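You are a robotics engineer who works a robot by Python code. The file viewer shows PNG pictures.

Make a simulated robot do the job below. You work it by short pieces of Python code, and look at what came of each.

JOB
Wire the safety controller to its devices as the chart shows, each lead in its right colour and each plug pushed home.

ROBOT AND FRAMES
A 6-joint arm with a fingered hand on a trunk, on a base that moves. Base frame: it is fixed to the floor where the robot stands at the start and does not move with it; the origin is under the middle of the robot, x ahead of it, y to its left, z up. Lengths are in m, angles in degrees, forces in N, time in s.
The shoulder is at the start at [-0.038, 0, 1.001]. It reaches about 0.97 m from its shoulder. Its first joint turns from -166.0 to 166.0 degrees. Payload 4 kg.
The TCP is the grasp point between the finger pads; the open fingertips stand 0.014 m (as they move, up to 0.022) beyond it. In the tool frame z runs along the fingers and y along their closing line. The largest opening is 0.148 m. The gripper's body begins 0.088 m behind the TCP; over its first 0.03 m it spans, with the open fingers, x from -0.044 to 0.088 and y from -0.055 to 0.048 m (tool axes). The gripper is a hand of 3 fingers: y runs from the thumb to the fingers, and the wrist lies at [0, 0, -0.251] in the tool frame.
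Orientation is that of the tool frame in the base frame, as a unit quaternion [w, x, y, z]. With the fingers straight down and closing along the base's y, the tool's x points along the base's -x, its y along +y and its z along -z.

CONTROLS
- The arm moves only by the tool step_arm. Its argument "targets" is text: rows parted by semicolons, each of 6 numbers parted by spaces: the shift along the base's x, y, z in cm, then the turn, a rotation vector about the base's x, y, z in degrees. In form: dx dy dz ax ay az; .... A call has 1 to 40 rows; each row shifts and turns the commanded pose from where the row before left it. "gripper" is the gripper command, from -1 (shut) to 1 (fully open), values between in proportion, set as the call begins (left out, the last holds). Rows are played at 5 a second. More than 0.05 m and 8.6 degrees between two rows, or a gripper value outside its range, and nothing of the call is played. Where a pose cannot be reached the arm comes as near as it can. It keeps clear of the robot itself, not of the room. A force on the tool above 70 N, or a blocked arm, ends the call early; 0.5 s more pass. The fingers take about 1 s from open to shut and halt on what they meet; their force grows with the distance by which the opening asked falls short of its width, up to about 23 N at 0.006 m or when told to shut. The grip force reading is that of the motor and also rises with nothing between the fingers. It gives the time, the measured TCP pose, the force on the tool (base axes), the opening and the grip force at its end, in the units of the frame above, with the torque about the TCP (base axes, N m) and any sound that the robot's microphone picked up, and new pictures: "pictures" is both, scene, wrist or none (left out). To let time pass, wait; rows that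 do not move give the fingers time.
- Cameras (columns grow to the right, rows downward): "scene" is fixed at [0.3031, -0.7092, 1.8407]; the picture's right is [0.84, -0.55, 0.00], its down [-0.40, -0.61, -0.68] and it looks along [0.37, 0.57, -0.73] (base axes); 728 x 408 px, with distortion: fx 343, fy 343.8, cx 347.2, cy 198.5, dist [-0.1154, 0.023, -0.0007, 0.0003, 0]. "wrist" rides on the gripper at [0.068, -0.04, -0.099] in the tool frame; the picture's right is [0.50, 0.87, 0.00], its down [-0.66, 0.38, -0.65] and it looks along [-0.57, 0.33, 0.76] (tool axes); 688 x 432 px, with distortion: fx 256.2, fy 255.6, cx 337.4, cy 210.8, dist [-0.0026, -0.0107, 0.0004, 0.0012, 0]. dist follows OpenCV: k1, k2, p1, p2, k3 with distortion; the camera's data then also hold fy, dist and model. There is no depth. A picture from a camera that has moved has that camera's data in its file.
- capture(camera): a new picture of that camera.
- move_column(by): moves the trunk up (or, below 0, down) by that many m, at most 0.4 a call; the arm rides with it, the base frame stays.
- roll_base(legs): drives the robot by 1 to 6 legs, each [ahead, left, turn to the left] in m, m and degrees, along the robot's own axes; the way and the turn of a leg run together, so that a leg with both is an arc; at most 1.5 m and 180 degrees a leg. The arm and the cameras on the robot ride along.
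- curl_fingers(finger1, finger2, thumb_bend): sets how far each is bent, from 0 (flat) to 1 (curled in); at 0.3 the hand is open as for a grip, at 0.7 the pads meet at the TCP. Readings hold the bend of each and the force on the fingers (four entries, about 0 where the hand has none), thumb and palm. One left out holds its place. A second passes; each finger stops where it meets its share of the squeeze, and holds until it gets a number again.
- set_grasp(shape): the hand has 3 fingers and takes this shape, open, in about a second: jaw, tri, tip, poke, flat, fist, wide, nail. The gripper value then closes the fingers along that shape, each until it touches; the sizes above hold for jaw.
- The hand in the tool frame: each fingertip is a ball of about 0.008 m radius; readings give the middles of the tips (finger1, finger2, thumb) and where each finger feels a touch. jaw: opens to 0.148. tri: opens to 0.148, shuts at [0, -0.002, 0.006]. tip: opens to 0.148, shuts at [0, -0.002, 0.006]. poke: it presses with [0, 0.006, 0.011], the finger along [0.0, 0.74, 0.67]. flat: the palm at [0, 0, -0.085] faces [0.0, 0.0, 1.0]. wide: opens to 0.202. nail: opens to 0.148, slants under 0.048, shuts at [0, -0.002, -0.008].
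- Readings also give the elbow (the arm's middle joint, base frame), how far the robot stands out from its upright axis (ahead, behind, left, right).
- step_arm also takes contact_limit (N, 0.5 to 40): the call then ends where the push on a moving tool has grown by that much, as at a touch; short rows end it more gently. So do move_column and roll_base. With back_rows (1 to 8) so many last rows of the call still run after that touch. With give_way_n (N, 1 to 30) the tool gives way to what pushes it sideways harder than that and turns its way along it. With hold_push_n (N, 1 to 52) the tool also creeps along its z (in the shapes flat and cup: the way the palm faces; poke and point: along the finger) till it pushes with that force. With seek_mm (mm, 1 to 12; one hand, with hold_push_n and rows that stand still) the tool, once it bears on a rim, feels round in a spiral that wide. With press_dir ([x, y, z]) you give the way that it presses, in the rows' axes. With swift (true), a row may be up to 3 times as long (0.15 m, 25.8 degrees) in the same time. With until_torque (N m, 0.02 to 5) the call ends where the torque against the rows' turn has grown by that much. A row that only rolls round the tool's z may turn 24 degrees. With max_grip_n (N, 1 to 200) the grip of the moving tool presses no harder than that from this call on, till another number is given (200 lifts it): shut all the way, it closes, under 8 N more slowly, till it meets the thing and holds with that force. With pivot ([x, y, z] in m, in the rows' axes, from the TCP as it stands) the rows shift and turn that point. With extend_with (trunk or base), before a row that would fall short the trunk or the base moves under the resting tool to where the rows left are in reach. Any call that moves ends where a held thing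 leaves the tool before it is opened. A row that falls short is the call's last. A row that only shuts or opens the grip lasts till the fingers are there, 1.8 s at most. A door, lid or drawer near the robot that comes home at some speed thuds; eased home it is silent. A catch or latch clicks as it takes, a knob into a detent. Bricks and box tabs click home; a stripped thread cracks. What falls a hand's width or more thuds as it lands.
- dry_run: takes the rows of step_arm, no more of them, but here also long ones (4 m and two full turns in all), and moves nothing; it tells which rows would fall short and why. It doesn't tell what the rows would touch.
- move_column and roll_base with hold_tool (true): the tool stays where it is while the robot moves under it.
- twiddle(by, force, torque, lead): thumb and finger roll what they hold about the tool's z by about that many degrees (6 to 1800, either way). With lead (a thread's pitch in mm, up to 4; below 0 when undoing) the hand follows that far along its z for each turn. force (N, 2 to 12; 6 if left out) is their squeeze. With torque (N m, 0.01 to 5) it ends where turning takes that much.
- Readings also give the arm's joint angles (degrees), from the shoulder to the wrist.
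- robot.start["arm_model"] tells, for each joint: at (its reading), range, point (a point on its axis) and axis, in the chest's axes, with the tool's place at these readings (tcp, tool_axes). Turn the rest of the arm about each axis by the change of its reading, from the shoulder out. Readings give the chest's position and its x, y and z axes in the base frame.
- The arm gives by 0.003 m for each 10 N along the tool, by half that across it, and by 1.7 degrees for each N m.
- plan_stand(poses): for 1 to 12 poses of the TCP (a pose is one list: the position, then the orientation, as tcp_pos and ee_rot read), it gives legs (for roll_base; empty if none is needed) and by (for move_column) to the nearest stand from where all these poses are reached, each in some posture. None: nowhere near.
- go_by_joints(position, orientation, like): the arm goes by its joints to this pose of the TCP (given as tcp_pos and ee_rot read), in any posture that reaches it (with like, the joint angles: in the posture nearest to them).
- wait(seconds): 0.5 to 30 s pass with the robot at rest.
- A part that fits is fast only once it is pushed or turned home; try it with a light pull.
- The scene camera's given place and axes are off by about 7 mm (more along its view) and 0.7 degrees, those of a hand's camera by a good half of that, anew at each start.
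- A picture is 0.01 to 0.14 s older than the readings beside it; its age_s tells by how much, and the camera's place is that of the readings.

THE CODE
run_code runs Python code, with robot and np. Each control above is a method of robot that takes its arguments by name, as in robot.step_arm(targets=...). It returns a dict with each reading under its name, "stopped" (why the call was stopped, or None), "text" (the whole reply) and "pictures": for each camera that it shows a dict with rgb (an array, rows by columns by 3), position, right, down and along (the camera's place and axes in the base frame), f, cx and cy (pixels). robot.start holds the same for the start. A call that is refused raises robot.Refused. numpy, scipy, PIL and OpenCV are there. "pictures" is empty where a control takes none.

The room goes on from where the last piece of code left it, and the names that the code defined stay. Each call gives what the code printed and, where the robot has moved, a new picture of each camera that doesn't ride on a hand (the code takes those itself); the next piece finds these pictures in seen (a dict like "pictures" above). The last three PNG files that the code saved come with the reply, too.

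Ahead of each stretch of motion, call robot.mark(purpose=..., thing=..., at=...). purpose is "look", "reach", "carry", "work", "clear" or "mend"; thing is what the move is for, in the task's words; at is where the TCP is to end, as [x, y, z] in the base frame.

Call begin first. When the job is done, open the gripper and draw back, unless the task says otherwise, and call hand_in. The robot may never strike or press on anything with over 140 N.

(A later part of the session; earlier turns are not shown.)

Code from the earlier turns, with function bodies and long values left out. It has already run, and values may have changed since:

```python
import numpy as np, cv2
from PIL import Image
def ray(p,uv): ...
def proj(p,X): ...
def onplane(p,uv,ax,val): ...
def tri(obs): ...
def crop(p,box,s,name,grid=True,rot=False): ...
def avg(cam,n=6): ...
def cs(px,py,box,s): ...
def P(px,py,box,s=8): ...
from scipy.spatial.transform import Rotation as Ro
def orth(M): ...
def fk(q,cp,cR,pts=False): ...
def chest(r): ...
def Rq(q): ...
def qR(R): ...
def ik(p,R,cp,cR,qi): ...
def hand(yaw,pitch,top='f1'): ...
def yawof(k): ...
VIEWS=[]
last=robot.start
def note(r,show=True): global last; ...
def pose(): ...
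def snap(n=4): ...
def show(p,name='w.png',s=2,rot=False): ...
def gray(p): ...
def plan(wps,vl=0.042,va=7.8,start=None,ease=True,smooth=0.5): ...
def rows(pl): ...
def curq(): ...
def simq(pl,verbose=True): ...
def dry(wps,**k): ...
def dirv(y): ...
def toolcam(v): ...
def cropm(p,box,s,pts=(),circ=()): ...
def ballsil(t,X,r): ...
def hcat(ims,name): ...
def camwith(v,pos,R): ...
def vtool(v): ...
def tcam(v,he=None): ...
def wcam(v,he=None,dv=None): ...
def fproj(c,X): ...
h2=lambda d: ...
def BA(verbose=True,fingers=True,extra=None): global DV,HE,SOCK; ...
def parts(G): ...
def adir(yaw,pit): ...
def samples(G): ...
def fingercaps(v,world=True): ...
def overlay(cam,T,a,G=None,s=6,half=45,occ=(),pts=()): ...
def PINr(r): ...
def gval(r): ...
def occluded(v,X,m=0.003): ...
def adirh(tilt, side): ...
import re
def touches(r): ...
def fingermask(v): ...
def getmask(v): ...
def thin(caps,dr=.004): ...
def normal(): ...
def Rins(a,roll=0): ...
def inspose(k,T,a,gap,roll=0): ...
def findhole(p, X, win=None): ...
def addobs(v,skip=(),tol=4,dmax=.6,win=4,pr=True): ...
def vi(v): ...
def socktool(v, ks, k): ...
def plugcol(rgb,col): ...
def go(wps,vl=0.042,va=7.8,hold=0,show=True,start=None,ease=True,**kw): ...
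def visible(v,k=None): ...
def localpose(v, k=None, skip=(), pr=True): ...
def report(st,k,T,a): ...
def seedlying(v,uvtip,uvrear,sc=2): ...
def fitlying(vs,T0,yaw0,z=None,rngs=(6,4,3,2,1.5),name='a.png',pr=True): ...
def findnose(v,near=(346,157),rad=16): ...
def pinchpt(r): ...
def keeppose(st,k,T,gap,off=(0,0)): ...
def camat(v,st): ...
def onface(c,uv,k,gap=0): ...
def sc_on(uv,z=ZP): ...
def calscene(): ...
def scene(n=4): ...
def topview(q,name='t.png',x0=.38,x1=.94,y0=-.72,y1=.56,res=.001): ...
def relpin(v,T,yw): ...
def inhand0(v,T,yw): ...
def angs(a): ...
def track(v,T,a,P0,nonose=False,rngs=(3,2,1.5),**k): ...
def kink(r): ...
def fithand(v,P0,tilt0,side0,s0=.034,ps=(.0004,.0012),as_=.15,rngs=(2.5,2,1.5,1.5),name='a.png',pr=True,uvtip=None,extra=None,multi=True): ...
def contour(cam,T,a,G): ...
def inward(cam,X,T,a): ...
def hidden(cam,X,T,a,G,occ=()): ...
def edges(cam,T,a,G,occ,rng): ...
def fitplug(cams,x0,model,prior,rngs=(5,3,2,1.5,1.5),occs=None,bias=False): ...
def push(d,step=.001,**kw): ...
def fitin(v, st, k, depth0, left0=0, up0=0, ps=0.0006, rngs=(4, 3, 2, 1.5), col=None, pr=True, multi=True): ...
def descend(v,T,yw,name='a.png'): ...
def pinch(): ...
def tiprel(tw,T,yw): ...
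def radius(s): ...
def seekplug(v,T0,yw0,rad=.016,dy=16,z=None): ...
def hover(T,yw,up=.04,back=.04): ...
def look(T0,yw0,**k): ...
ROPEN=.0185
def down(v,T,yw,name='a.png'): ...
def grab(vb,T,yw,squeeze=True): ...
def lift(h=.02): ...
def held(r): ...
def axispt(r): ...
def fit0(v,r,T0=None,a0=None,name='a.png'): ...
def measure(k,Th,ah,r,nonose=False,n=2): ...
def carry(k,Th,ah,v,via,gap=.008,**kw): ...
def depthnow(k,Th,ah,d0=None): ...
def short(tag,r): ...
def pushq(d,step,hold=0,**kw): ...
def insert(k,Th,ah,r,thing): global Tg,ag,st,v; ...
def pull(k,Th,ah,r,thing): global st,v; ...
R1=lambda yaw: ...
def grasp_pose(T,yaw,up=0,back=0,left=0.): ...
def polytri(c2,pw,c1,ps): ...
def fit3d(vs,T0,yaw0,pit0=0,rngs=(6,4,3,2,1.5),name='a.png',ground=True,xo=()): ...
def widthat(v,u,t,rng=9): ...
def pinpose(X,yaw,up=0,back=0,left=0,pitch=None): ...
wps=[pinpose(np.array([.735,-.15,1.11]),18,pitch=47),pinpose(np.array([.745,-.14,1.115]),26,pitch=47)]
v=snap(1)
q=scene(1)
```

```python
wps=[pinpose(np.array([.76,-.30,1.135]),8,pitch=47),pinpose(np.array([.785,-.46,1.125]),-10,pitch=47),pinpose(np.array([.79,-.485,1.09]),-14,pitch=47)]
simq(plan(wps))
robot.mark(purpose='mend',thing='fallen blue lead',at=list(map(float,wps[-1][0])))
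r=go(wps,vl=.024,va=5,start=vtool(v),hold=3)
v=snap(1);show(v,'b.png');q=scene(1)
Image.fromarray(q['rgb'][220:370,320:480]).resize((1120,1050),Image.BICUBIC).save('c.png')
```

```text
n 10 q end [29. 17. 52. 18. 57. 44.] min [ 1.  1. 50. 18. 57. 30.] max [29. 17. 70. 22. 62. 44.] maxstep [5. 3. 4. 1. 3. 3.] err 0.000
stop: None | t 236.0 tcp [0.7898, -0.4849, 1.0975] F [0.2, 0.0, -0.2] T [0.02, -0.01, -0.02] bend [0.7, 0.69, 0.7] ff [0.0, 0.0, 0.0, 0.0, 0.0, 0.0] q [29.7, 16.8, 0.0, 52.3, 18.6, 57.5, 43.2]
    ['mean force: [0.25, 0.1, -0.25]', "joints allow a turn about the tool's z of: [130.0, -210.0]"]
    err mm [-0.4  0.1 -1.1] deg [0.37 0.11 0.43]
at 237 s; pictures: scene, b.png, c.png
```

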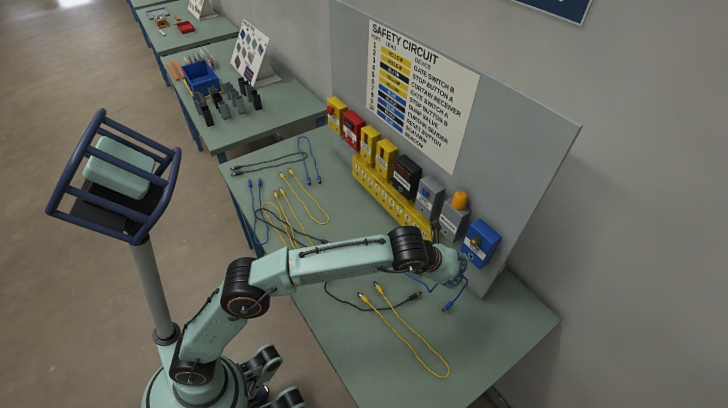

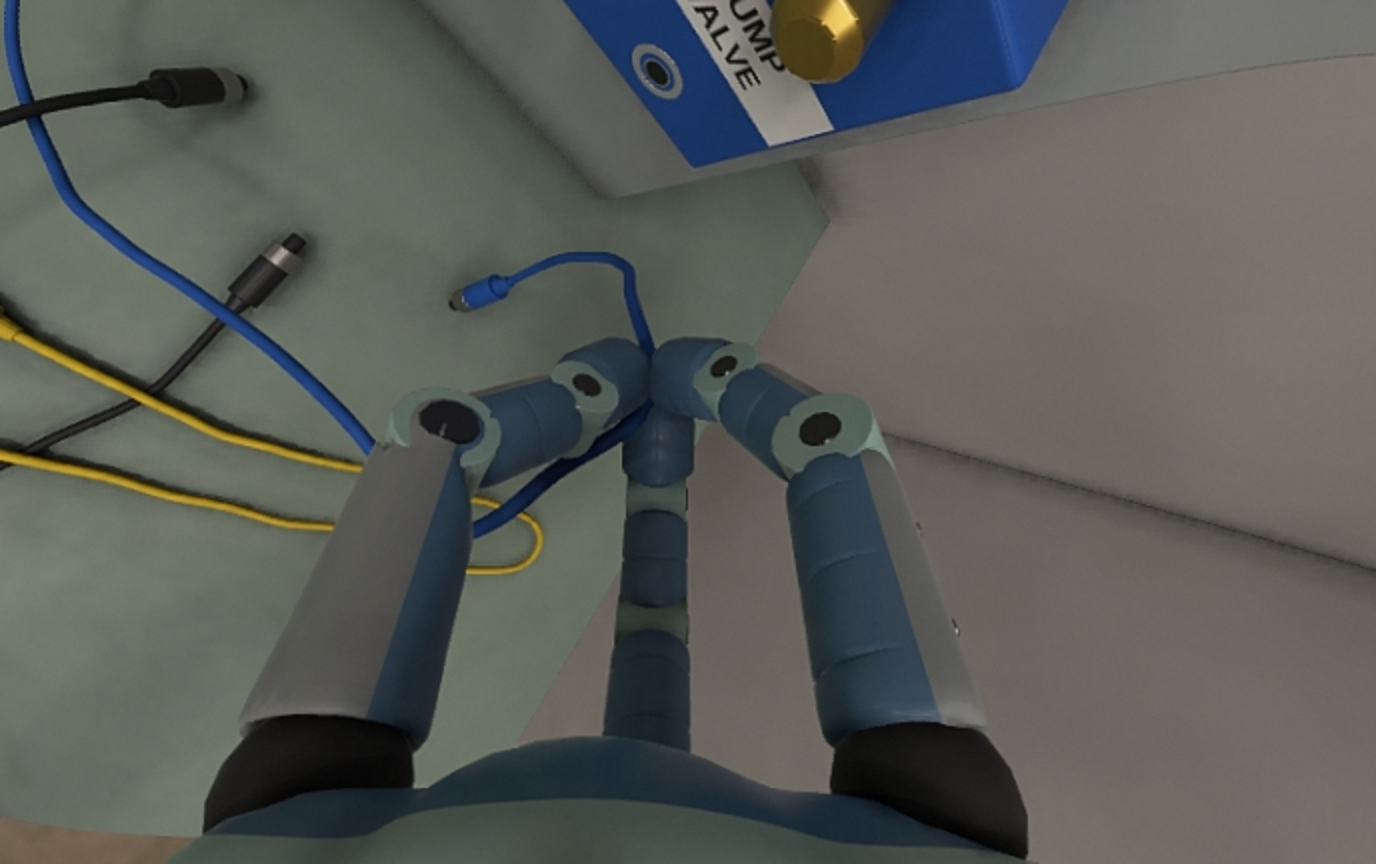

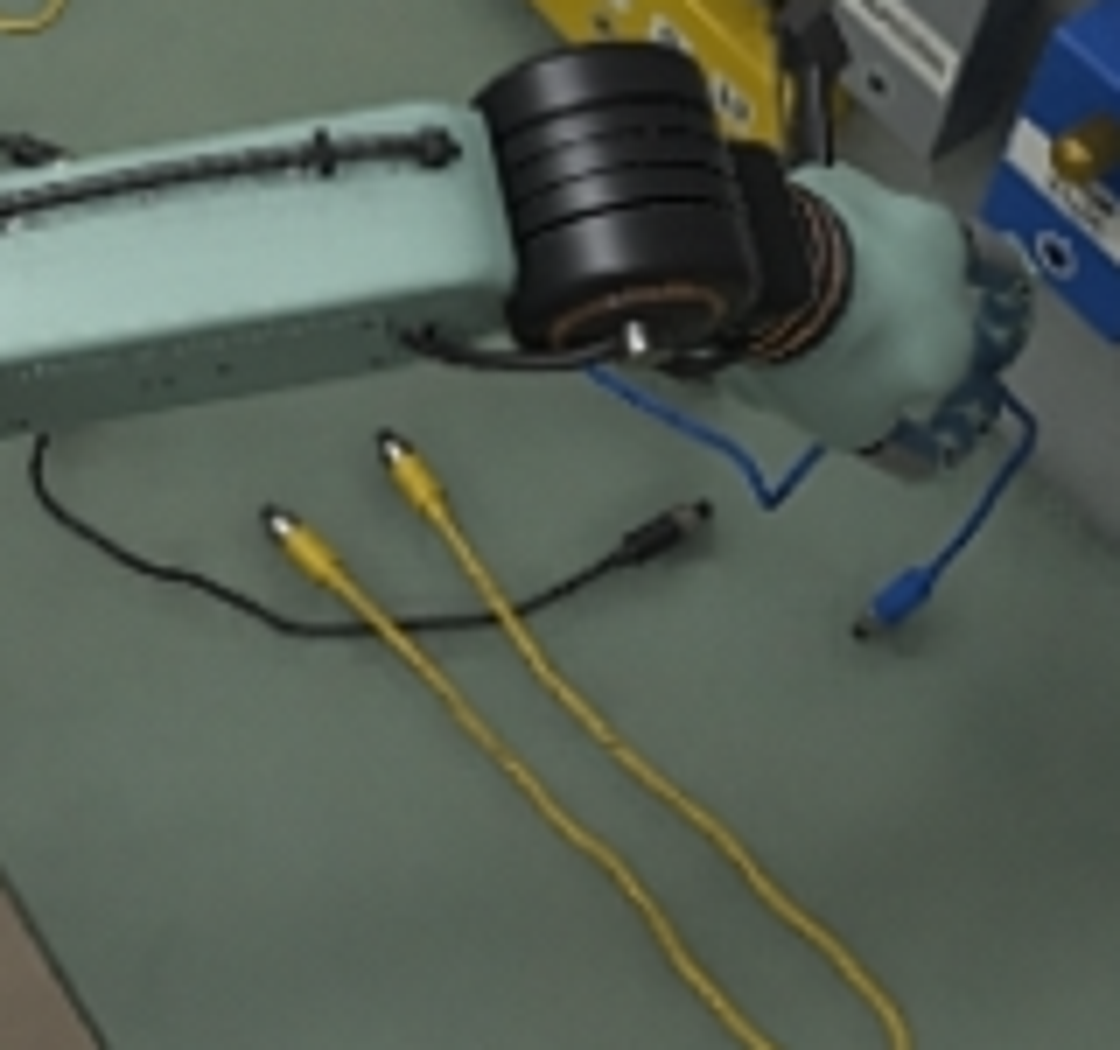

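```python
wps=[pinpose(np.array([.71,-.48,1.095]),-12,pitch=47),pinpose(np.array([.63,-.455,1.02]),-12,pitch=47),pinpose(np.array([.60,-.44,.895]),-12,pitch=47)]
simq(plan(wps))
r=go(wps,vl=.024,va=5,start=vtool(v),hold=2)
v=snap(1);show(v,'b.png');q=scene(1)
Image.fromarray(q['rgb'][220:370,300:480]).resize((1260,1050),Image.BICUBIC).save('c.png')
```

```text
n 9 q end [ 36.  -8. 122.  61.  25. -10.] min [ 31. -10.  58.  21.  25. -10.] max [ 37.  13. 122.  61.  56.  40.] maxstep [ 3.  7. 11.  9.  5. 10.] err 0.000
stop: None | t 240.5 tcp [0.6008, -0.44, 0.9034] F [0.2, -0.7, 0.7] T [-0.02, -0.03, -0.03] bend [0.7, 0.69, 0.7] ff [0.0, 0.0, 0.0, 0.0, 0.0, 0.0] q [35.7, -8.5, 0.0, 122.3, 61.4, 24.5, -10.6]
    ['mean force: [0.15, -0.39, -0.09]', "joints allow a turn about the tool's z of: [180.0, -160.0]"]
    err mm [ 0.6  0.  -0.2] deg [-0.07 -0.09  0.03]
at 242 s; pictures: scene, b.png, c.png
```

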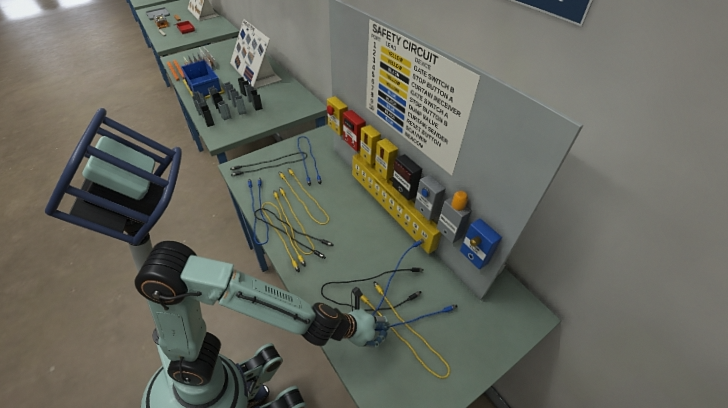

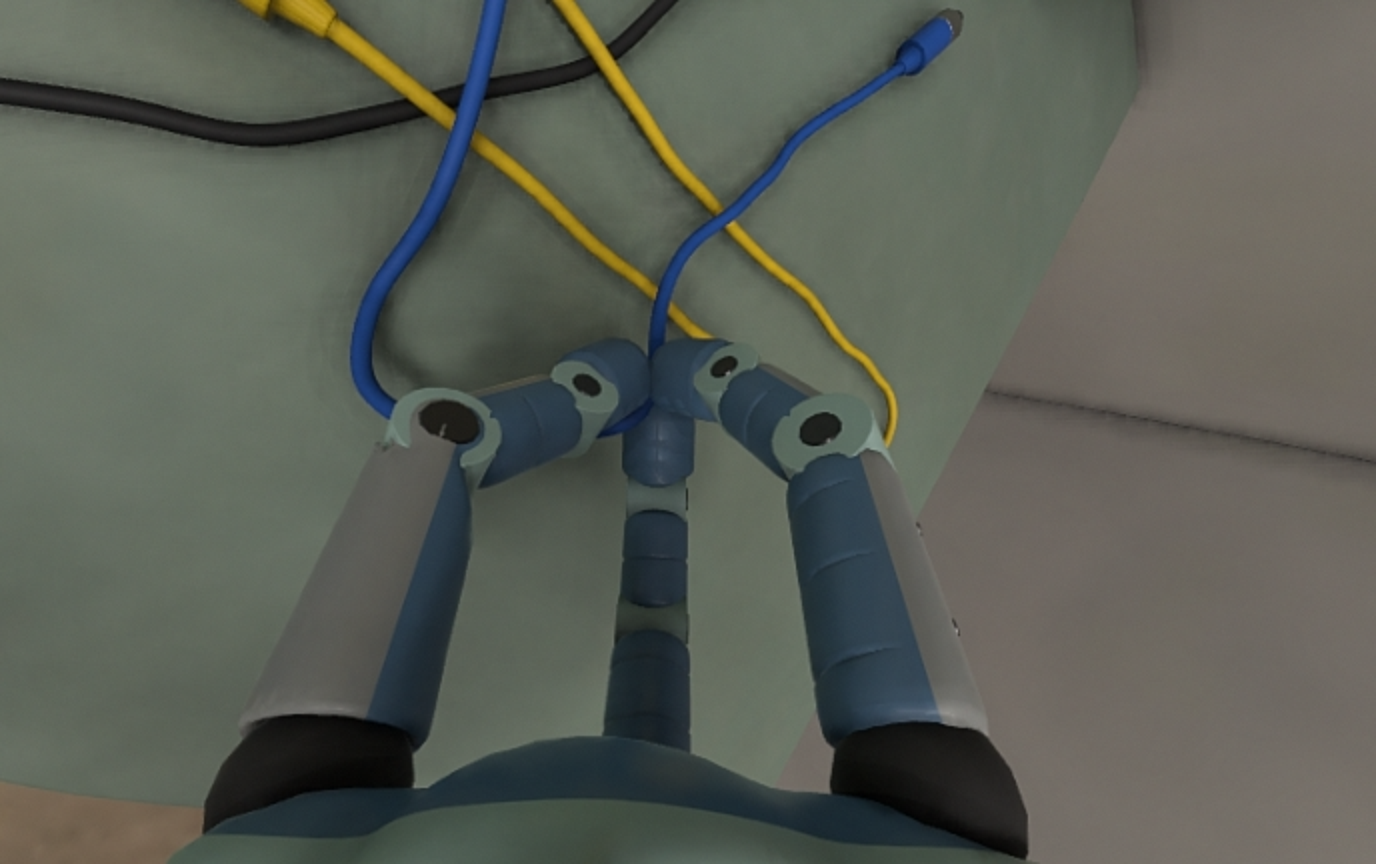

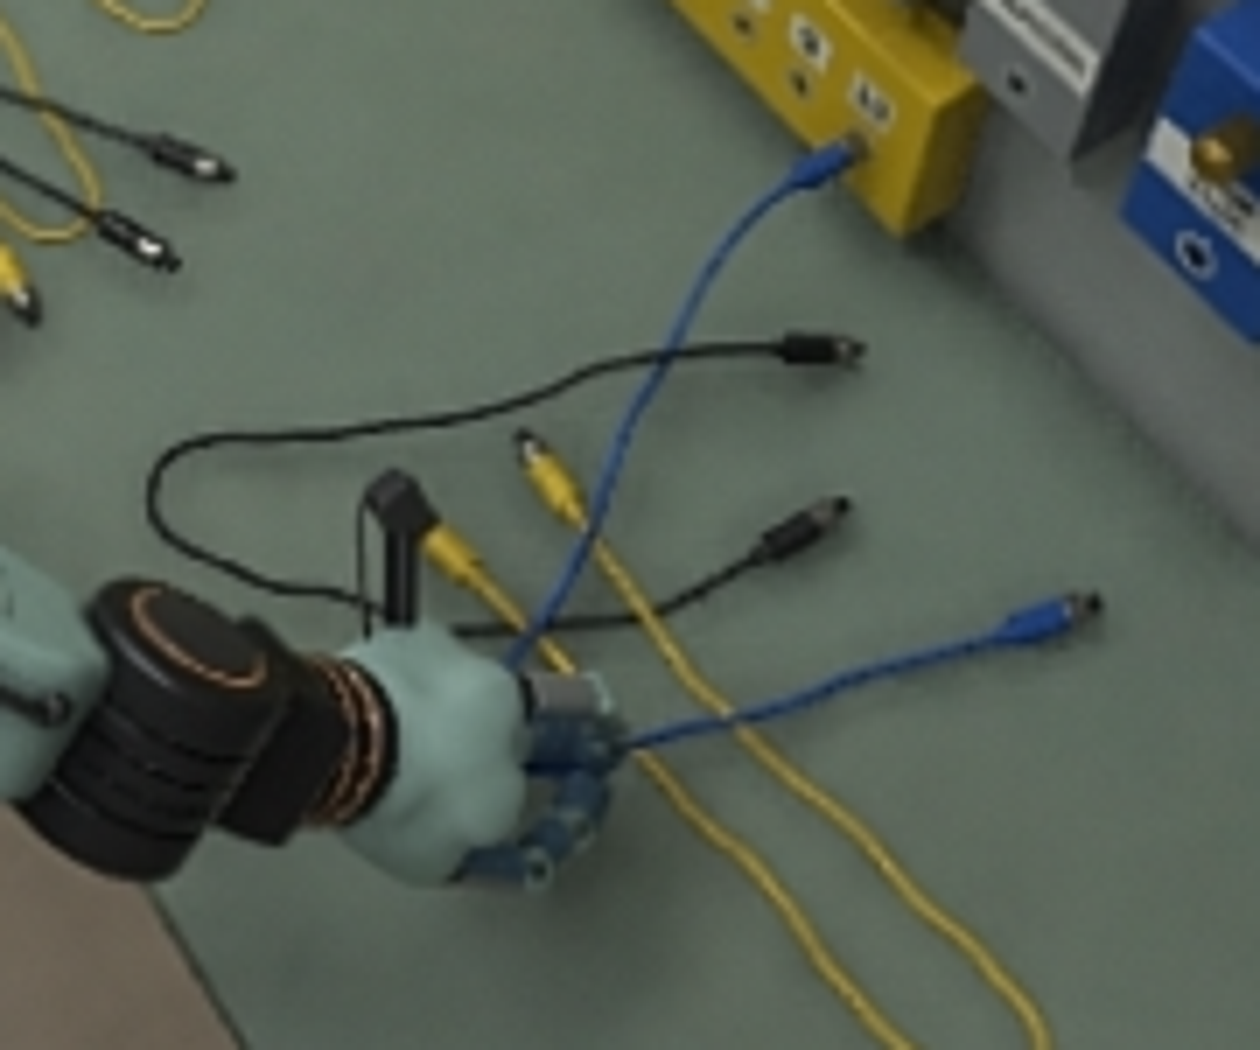

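```python
Tn,ywn=seedlying(v,(958,14),(895,70));print(Tn,ywn)
r=note(robot.step_arm(targets='0 0 -.8 0 0 0;0 0 -.4 0 0 0;0 0 0 0 0 0',gripper=gval(ROPEN),max_grip_n=16),False)
robot.mark(purpose='mend',thing='fallen blue lead plug',at=list(map(float,grasp_pose(Tn,ywn)[0])))
p0,R0=pose()
wps=[(p0+[.02,-.008,.035],R0),hover(Tn,ywn)]
r=go(wps,hold=1)
v,T,yw=look(Tn,ywn,rad=.03)
```

```text
[ 0.85610726 -0.50006408  0.857     ] -14.531293732145537
stop: None | t 245.0 tcp [0.771, -0.4791, 0.9107] F [-0.2, -0.2, -0.2] T [-0.04, -0.01, 0.03] bend [0.64, 0.64, 0.64] ff [0.1, 0.0, 0.1, 0.0, 0.0, 0.0] q [29.0, 12.4, 0.0, 96.0, 69.4, 19.3, -7.3]
    ["joints allow a turn about the tool's z of: [180.0, -160.0]"]
    err mm [-0.4 -0.   0.7] deg [ 0.18 -0.23 -0.13]
seek score 0.30 [ 0.8561 -0.4831  0.857 ] -26.531293732145535
plug tip [ 0.8596 -0.484 ] yaw -30.2 32 30
at 245 s; pictures: scene, a.png, b.png
```

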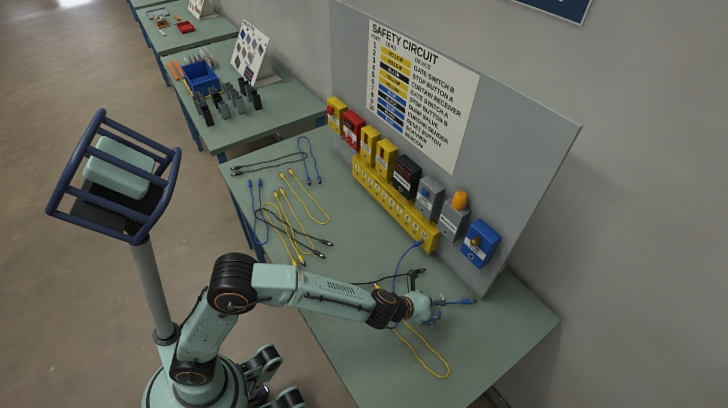

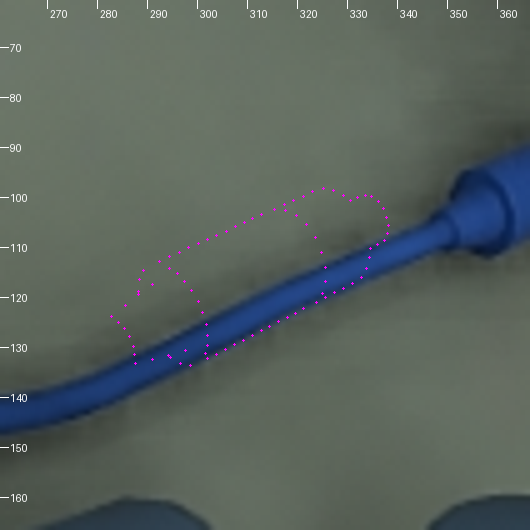

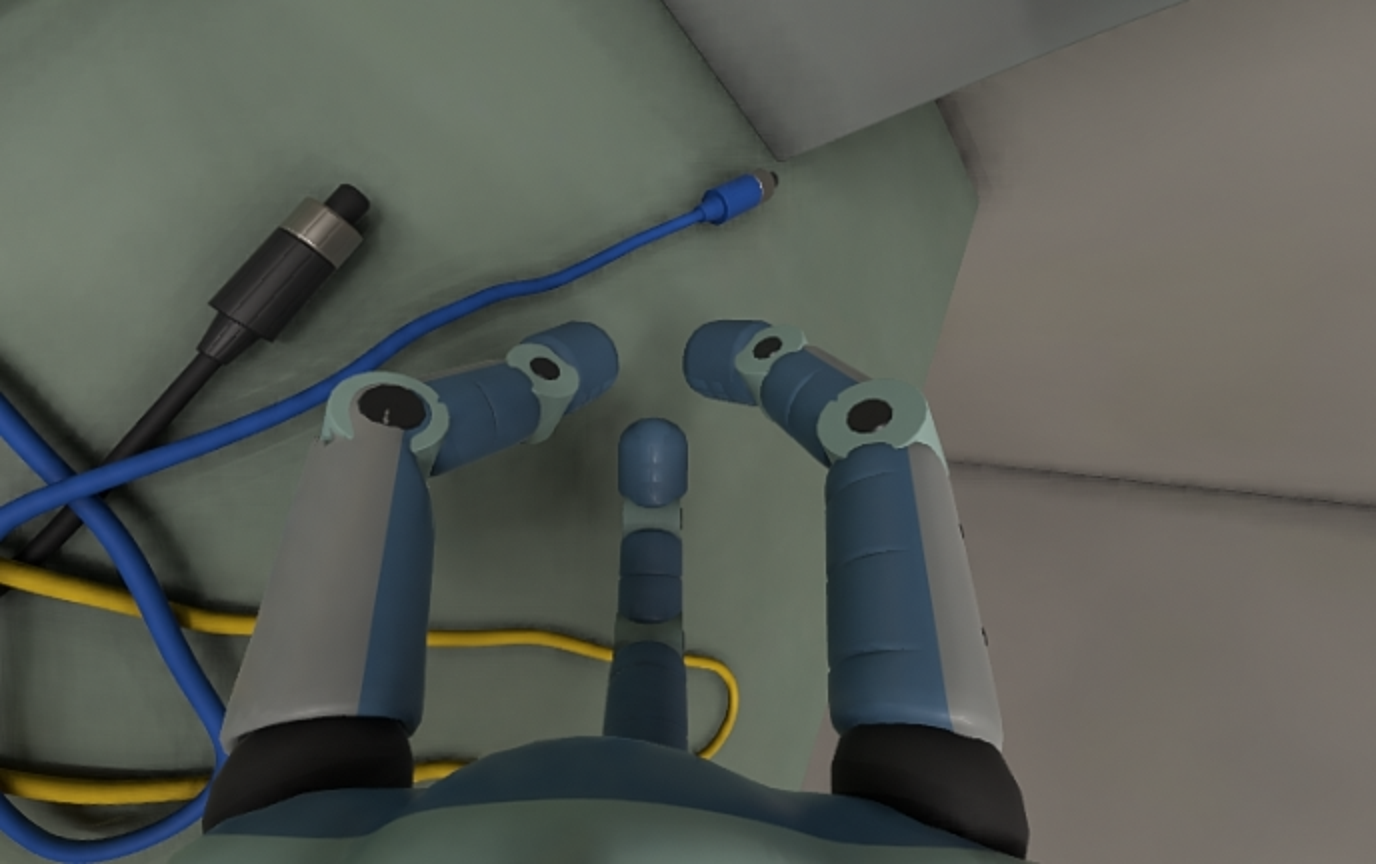

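```python
v=snap(3);T0,y0=seedlying(v,(772,180),(700,212));print(T0,y0)
T3,y3,p3=fit3d([v],T0,y0,0,rngs=(4,3,2,1.5),name=None)
r=go([hover(T3,y3,.022,.022)],start=vtool(v),hold=1)
v1=v;v,T,yw=look(T3,y3,rad=.01,dy=8);T3,y3,p3=fit3d([v1,v],T3,y3,p3,rngs=(4,3,2,1.5),name='c.png')
```

```text
[ 0.91314159 -0.52399824  0.857     ] -32.288170187089996
tip [ 0.9126 -0.5238  0.8569] yaw -31.3 pitch 0.6 85 85 cone [ 0.8725 -0.4994  0.8564]
stop: None | t 246.6 tcp [0.853, -0.4891, 0.8928] F [0.0, 0.0, -0.1] T [0.04, 0.03, 0.02] bend [0.64, 0.64, 0.64] ff [0.0, 0.1, 0.0, 0.0, 0.0, 0.1] q [19.4, 24.0, 0.0, 78.1, -17.0, 13.8, 91.6]
    ["joints allow a turn about the tool's z of: [80.0, -260.0]"]
    err mm [ 0.  -0.5  0.8] deg [-0.2   0.13  0.1 ]
seek score 0.94 [ 0.9176 -0.5268  0.857 ] -31.343364708525886
plug tip [ 0.9132 -0.5246] yaw -31.3 77 75
tip [ 0.9132 -0.5244  0.8572] yaw -31.3 pitch 1.0 161 155 cone [ 0.873  -0.5     0.8563]
at 247 s; pictures: scene, a.png, b.png, c.png
```

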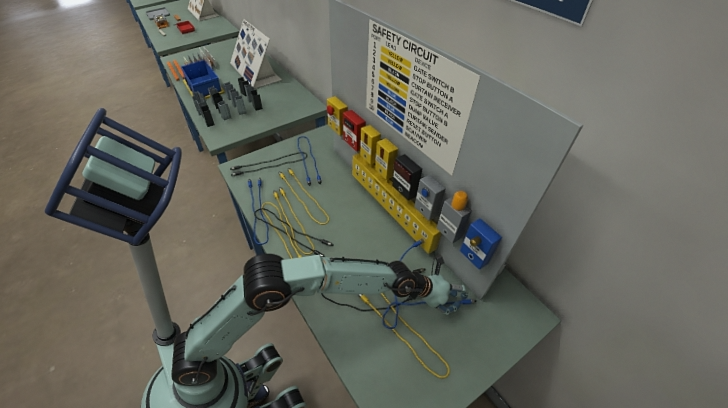

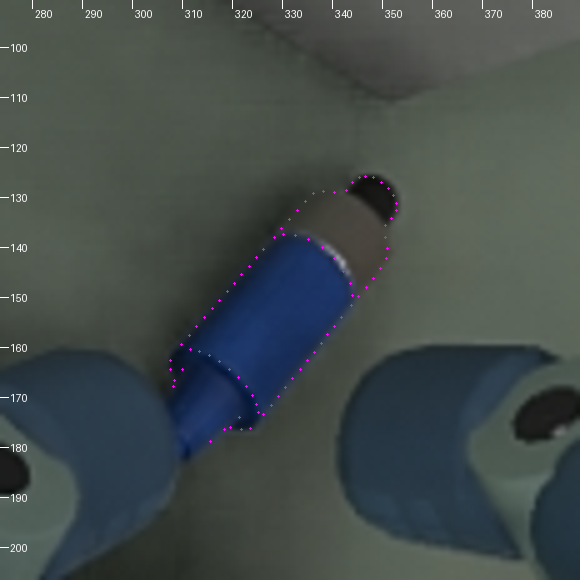

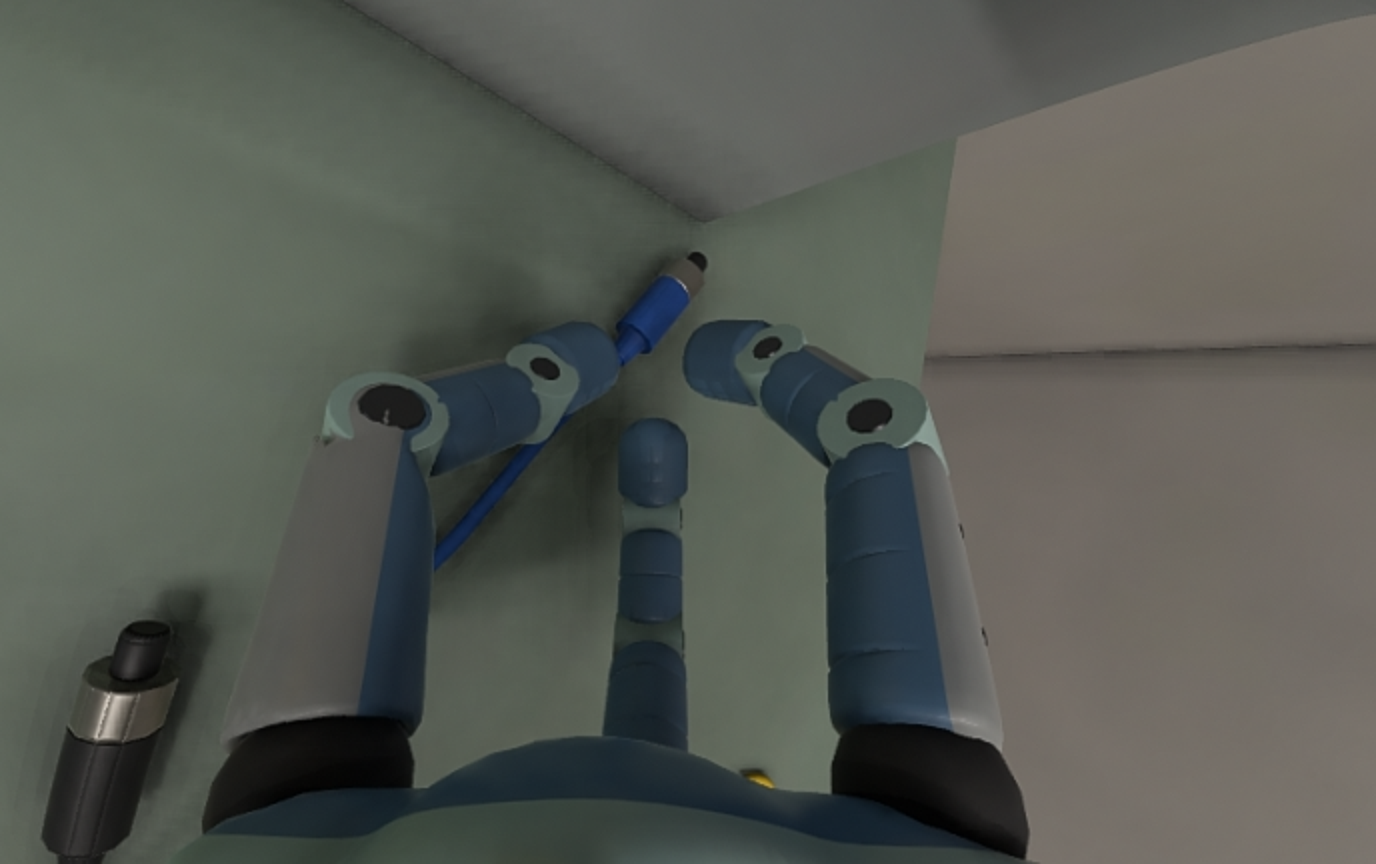

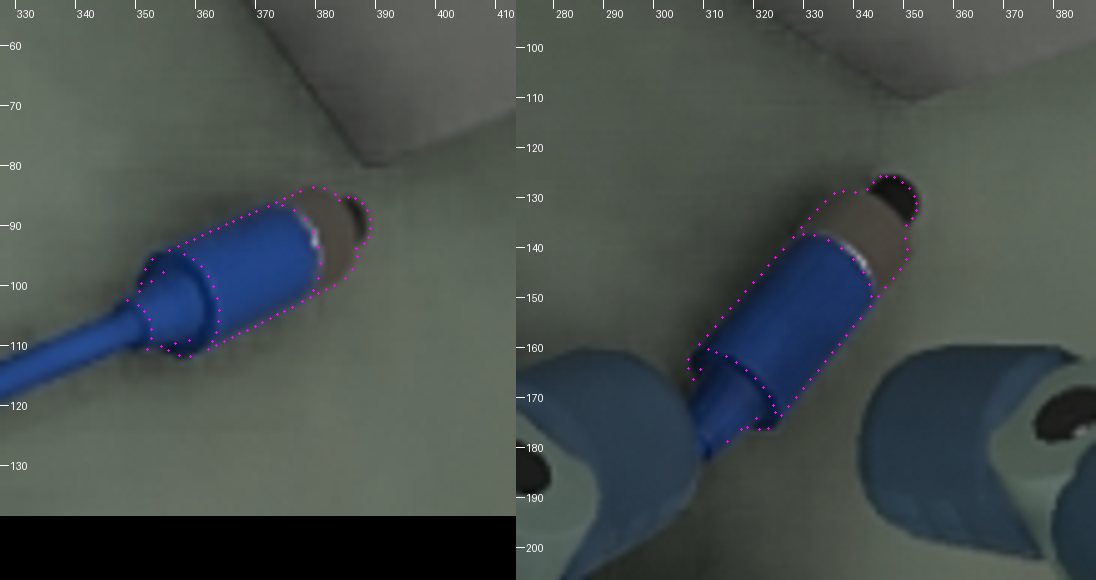

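```python
def meanF(r):
    m=re.search(r'mean force: (\[.*?\])',r['text']);return np.array(eval(m.group(1))) if m else np.array(r['ft_force'])
def grab(F0,N=6):
    dz=np.clip(.28+(9-F0)/30,.1,.55)
    r=note(robot.step_arm(targets=';'.join(['0 0 %.3f 0 0 0'%(-dz/2)]*2+['0 0 0 0 0 0']*2),gripper=gval(.0105),max_grip_n=N),False);print('closed',r['finger forces'],r['ft_force'],r['tcp_pos']);kink(r)
    r=note(robot.curl_fingers(finger1=0.60),False);print('f1 off',r['finger forces'],r['ft_force'],r['tcp_pos']);kink(r)
    return r
v,T,yw,s_,l_=down(v,T,yw);F0=last['ft_force'][2]
if .0445<s_<.0495 and abs(l_)<.0025:
    r=grab(F0)
    vb=snap(2);pp,RR=vtool(vb);tw=pp+vb['tips']@RR.T;Tb,yb=fitlying([vb],T,yw,z=T[2],name=None,rngs=(4,3,2,1.5));tiprel(tw,Tb,yb)
    r=lift(.016)
    v=snap(2);Th,ah,im=fit0(v,r)
```

```text
stop: None | t 248.1 tcp [0.8723, -0.5023, 0.8683] F [0.1, 0.9, 4.7] T [-0.06, 0.01, 0.0] bend [0.64, 0.66, 0.64] ff [0.0, 3.6, 0.0, 0.0, 1.6, 0.0] q [20.0, 29.0, 0.0, 73.5, -14.2, 13.0, 88.7]
    ['touch: [-, [-0.0196, 0.0092, 0.0101], [-0.0055, -0.021, 0.0156]]', "joints allow a turn about the tool's z of: [80.0, -260.0]"]
    err mm [-0.9 -0.9  2.3] deg [-0.02 -0.13  0.16]
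tips z [0.8788 0.8591 0.8599]
plug tip [ 0.9123 -0.5237] yaw -31.6 59 59
f1 s 28.3 left -3.3 up 20.9
f2 s 44.6 left -16.9 up 1.2
th s 46.4 left 14.6 up 2.0
closed [4.6, 4.1, 0.1, 0.0, 6.1, 0.0] [-1.1, 0.4, 5.5] [0.8736, -0.5019, 0.8652]
   kink f2 7 thumb 36 mean 21 tips [[0.0096, 0.0059, 0.0047], [-0.0078, 0.0071, 0.0059], [0.0002, -0.0108, 0.0051]] open 0.0092 grip 4.9
f1 off [0.0, 4.5, 0.1, 0.1, 9.1, 0.0] [0.7, 0.9, 5.6] [0.8756, -0.5011, 0.8644]
   kink f2 3 thumb 50 mean 27 tips [[0.0135, 0.0077, 0.0053], [-0.0083, 0.0075, 0.0044], [0.0005, -0.0101, 0.0053]] open 0.0067 grip 6.8
plug tip [ 0.9114 -0.5237] yaw -31.5 24 22
f1 s 29.9 left -2.2 up 16.0
f2 s 42.1 left -11.7 up 0.6
th s 42.2 left 8.0 up 1.0
lifted None [0.0, 2.8, 0.0, 0.1, 2.8, 0.0]
   kink f2 18 thumb 11 mean 14 tips [[0.0154, 0.0099, 0.0056], [-0.0074, 0.0075, 0.0041], [0.0002, -0.0118, 0.0051]] open 0.0111 grip 2.6
tip tool [0.02   0.0083 0.0447] uv [355.6 141. ] tilt 36.2 side 3.3 s 0.0471 pinch-axis l -0.1 h -0.0 sc 50.2 60 bias [0.17]
at 252 s; pictures: scene, a.png
```

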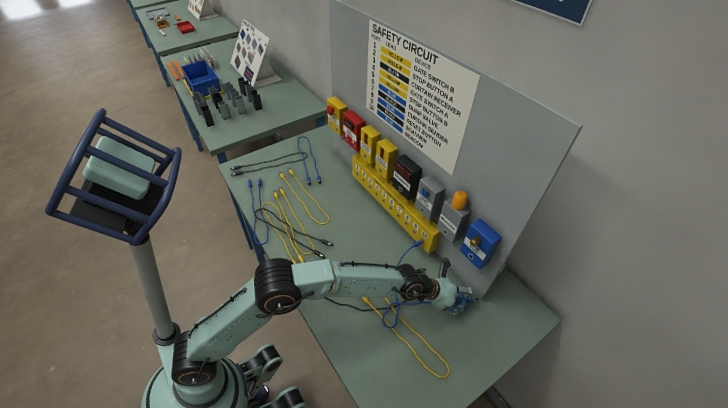

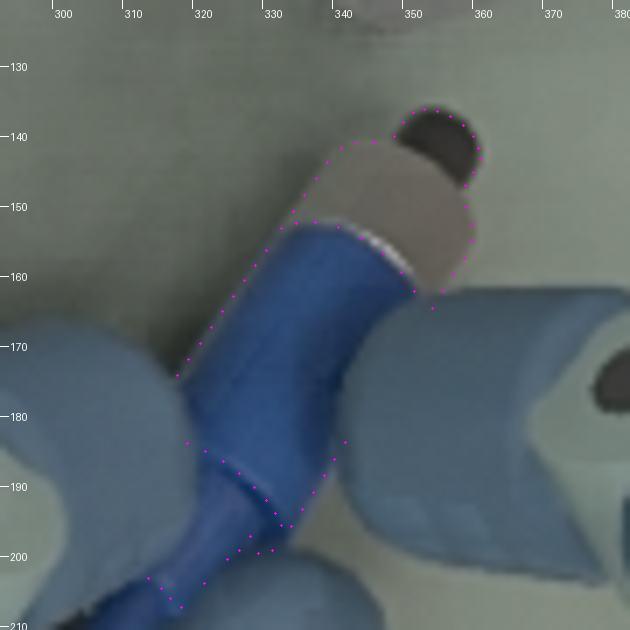

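```python
ks=[]
for i in range(5):
    r=note(robot.wait(seconds=.5),False);print(r['time'],touches(r),r['finger forces']);ks.append(kink(r))
print(np.mean(ks,0),np.std(ks,0))
v0=v;v=snap(2);Th,ah,im2=track(v,Th,ah,axispt(r),ps=(.0004,.0007));hcat([im,im2],'a.png')
```

```text
252.2 [None, [-0.0052, 0.0026, 0.0066], [-0.0025, -0.0063, 0.0069]] [0.0, 2.7, 0.0, 0.1, 2.6, 0.1]
   kink f2 20 thumb 7 mean 14 tips [[0.0167, 0.0099, 0.0042], [-0.0074, 0.0075, 0.0041], [0.0002, -0.0118, 0.0051]] open 0.0121 grip 2.9
252.7 [None, [-0.0042, 0.0019, 0.0067], [-0.0033, -0.0065, 0.007]] [0.0, 2.7, 0.1, 0.0, 2.7, 0.1]
   kink f2 14 thumb 13 mean 14 tips [[0.0167, 0.0099, 0.0042], [-0.0074, 0.0075, 0.0041], [0.0002, -0.0118, 0.0051]] open 0.0121 grip 2.8
253.2 [None, [-0.0055, 0.0013, 0.0068], [-0.0029, -0.0057, 0.0071]] [0.0, 2.7, 0.0, 0.1, 2.7, 0.0]
   kink f2 24 thumb 8 mean 16 tips [[0.0167, 0.0099, 0.0042], [-0.0074, 0.0075, 0.0041], [0.0002, -0.0118, 0.0051]] open 0.0121 grip 1.7
253.8 [None, [-0.0053, 0.0019, 0.0068], [-0.0029, -0.0068, 0.0067]] [0.0, 2.7, 0.1, 0.0, 2.7, 0.0]
   kink f2 22 thumb 11 mean 17 tips [[0.0167, 0.0099, 0.0042], [-0.0074, 0.0075, 0.0041], [0.0002, -0.0118, 0.0051]] open 0.0121 grip 2.6
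254.3 [None, [-0.0053, 0.0021, 0.0067], [-0.003, -0.0061, 0.0076]] [0.0, 2.7, 0.1, 0.0, 2.7, 0.0]
   kink f2 22 thumb 13 mean 17 tips [[0.0167, 0.0099, 0.0042], [-0.0074, 0.0075, 0.0041], [0.0002, -0.0118, 0.0051]] open 0.0121 grip 2.9
[20.51704615 10.36793547] [3.41175673 2.39757978]
tip tool [0.02   0.0082 0.0447] uv [355.6 140.9] tilt 36.2 side 3.4 s 0.0470 pinch-axis l -0.1 h -0.1 sc 51.9 64 bias [0.11]
at 254 s; pictures: scene, a.png
```

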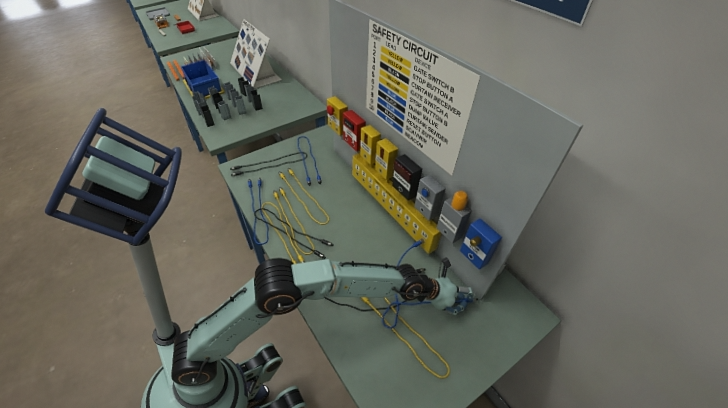

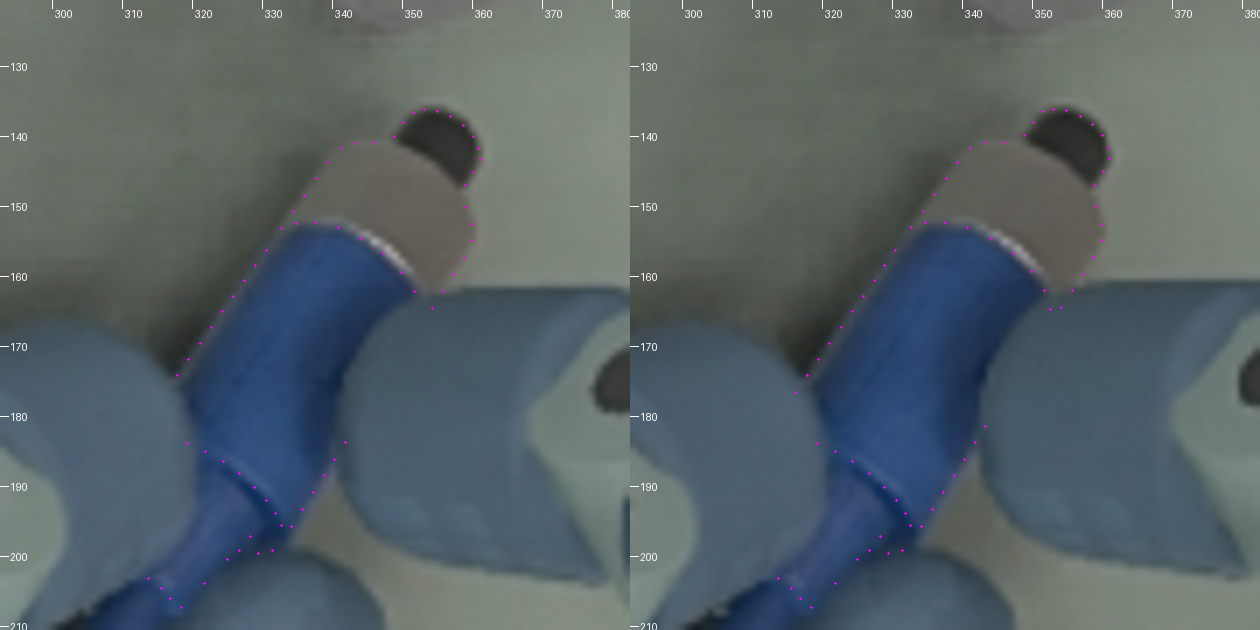

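```python
k='beacon'
def at(Tw,yaw,Th,ah):
    R=Ro.from_rotvec([0,0,np.radians(yaw+.9)]).as_matrix()@Rins(ah);return np.array(Tw)-R@Th,R
robot.mark(purpose='carry',thing='blue lead plug to the beacon',at=list(map(float,inspose(k,Th,ah,.008)[0])))
wps=[at([.885,-.49,.905],-25,Th,ah),at([.865,-.42,.965],-12,Th,ah)]
simq(plan(wps,vl=.02,va=5))
r=go(wps,vl=.02,va=5,start=vtool(v),show=False);short('half',r);print(touches(r))
v=snap(2);Th,ah,im=track(v,Th,ah,axispt(r),ps=(.0004,.0007),rngs=(5,3.5,2,1.5));im.save('a.png')
```

```text
n 9 q end [17. 10. 88.  5. 15. 56.] min [ 17.  10.  74. -35.  13.  56.] max [ 20.  27.  88.   5.  15. 102.] maxstep [ 1.  3.  3. 10.  1. 11.] err 0.000
half | t 256.5 stop False F [-0.2, -0.3, -0.8] ff [0.0, 2.1, 0.1, 0.0, 2.2, 0.0] []
   kink f2 23 thumb 12 mean 17 tips [[0.0167, 0.0099, 0.0042], [-0.0074, 0.0075, 0.0041], [0.0002, -0.0118, 0.0051]] open 0.0121 grip 2.1
[None, [-0.0053, 0.0002, 0.0069], [-0.0035, -0.006, 0.007]]
tip tool [0.022  0.0092 0.0439] uv [358.8 139.8] tilt 39.7 side 3.6 s 0.0478 pinch-axis l 0.1 h 0.2 sc 58.6 66 bias [-0.]
at 257 s; pictures: scene, a.png
```

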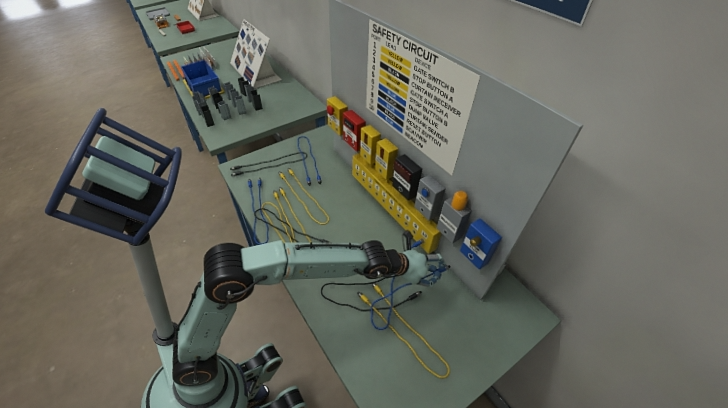

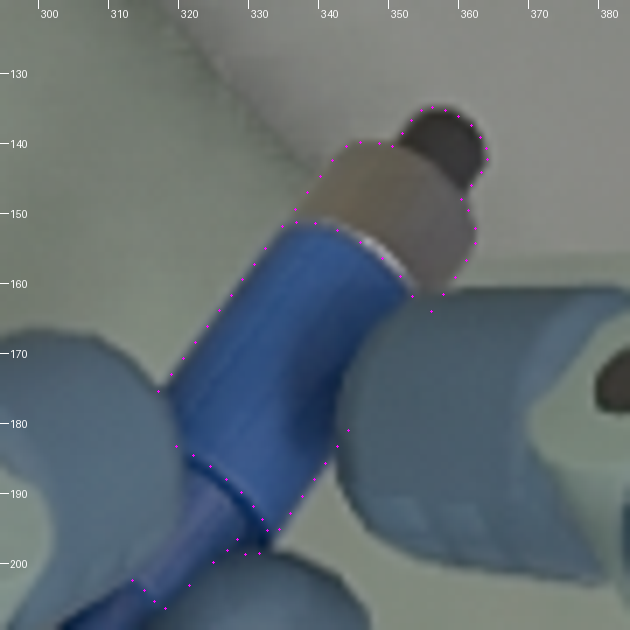

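```python
r=note(robot.curl_fingers(finger2=.735,thumb_bend=.73),False);short('top up',r);print(touches(r))
v=snap(1)
r=carry(k,Th,ah,v,[],vl=.025,va=5);print(touches(r))
ok=insert(k,Th,ah,r,'blue lead plug into the beacon')
```

```text
top up | t 260.1 stop False F [0.1, 0.9, -1.0] ff [0.0, 2.7, 0.0, 0.0, 2.5, 0.1] []
   kink f2 25 thumb 6 mean 15 tips [[0.0197, 0.0114, 0.0042], [-0.0082, 0.0049, 0.005], [-0.0003, -0.012, 0.0067]] open 0.0162 grip 2.6
[None, [-0.006, 0.0001, 0.0084], [-0.0031, -0.0061, 0.0084]]
n 6 q end [13. 11. 72. 12. 34. 44.] min [13.  8. 72.  7. 16. 43.] max [16. 11. 87. 14. 34. 54.] maxstep [1. 2. 4. 3. 4. 4.] err 0.000
carried stopped in row 7: the held thing left the tool; the commanded pose is now the measured one 262.3 [0.0, 0.1, 0.0, 0.0, 0.0, 0.1] [0.0, -0.5, 0.5] [14.0, 9.4, 0.0, 74.4, 13.5, 32.8, 43.4]
None
NOT HELD
at 262 s; pictures: scene
```

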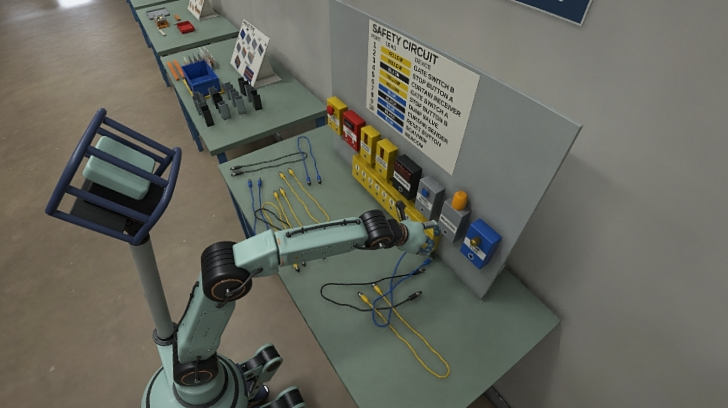

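```python
print(r['text'])
vl_=v;v=snap(2);show(v,'b.png');q=scene();topview(q,'a.png')
hcat([Image.fromarray((255*(w['rgb'][120:230,290:390]/255.)**.7).astype(np.uint8)).resize((500,550),Image.BICUBIC) for w in (VIEWS[-4],VIEWS[-3],vl_)],'c.png')
```

```text
time: 262.3
tcp_pos: [0.8305, -0.3501, 1.0487]
ee_rot: [0.148, 0.88, 0.208, 0.4]
ft_force: [0.0, -0.5, 0.5]
torque: [0.0, 0.04, -0.03]
opening: 0.0173
grip_force: 0.0
shape: fingers
bend: [0.6, 0.72, 0.69]
finger forces: [0.0, 0.1, 0.0, 0.0, 0.0, 0.1]
fingertips: [[0.0238, 0.0128, 0.0048], [-0.0054, 0.0025, 0.0036], [-0.0003, -0.0105, 0.0058]]
joint angles: [14.0, 9.4, 0.0, 74.4, 13.5, 32.8, 43.4]
elbow: [0.2984, -0.2447, 1.2122]
joints allow a turn about the tool's z of: [130.0, -210.0]
trunk travel left (down, up): [-0.04, 0.277]
robot x, y, heading: [0.1379, -0.2227, -0.1]
stands out: [0.724, 0.313, 0.357, 0.26]
chest position: [0.0903, -0.2211, 0.8916]
chest axes: [[0.971, 0.0, -0.2391], [0.0, 1.0, 0.0], [0.2391, 0.0, 0.971]]
heard: thud
stopped in row 7: the held thing left the tool; the commanded pose is now the measured one
at 263 s; pictures: b.png, a.png, c.png
```

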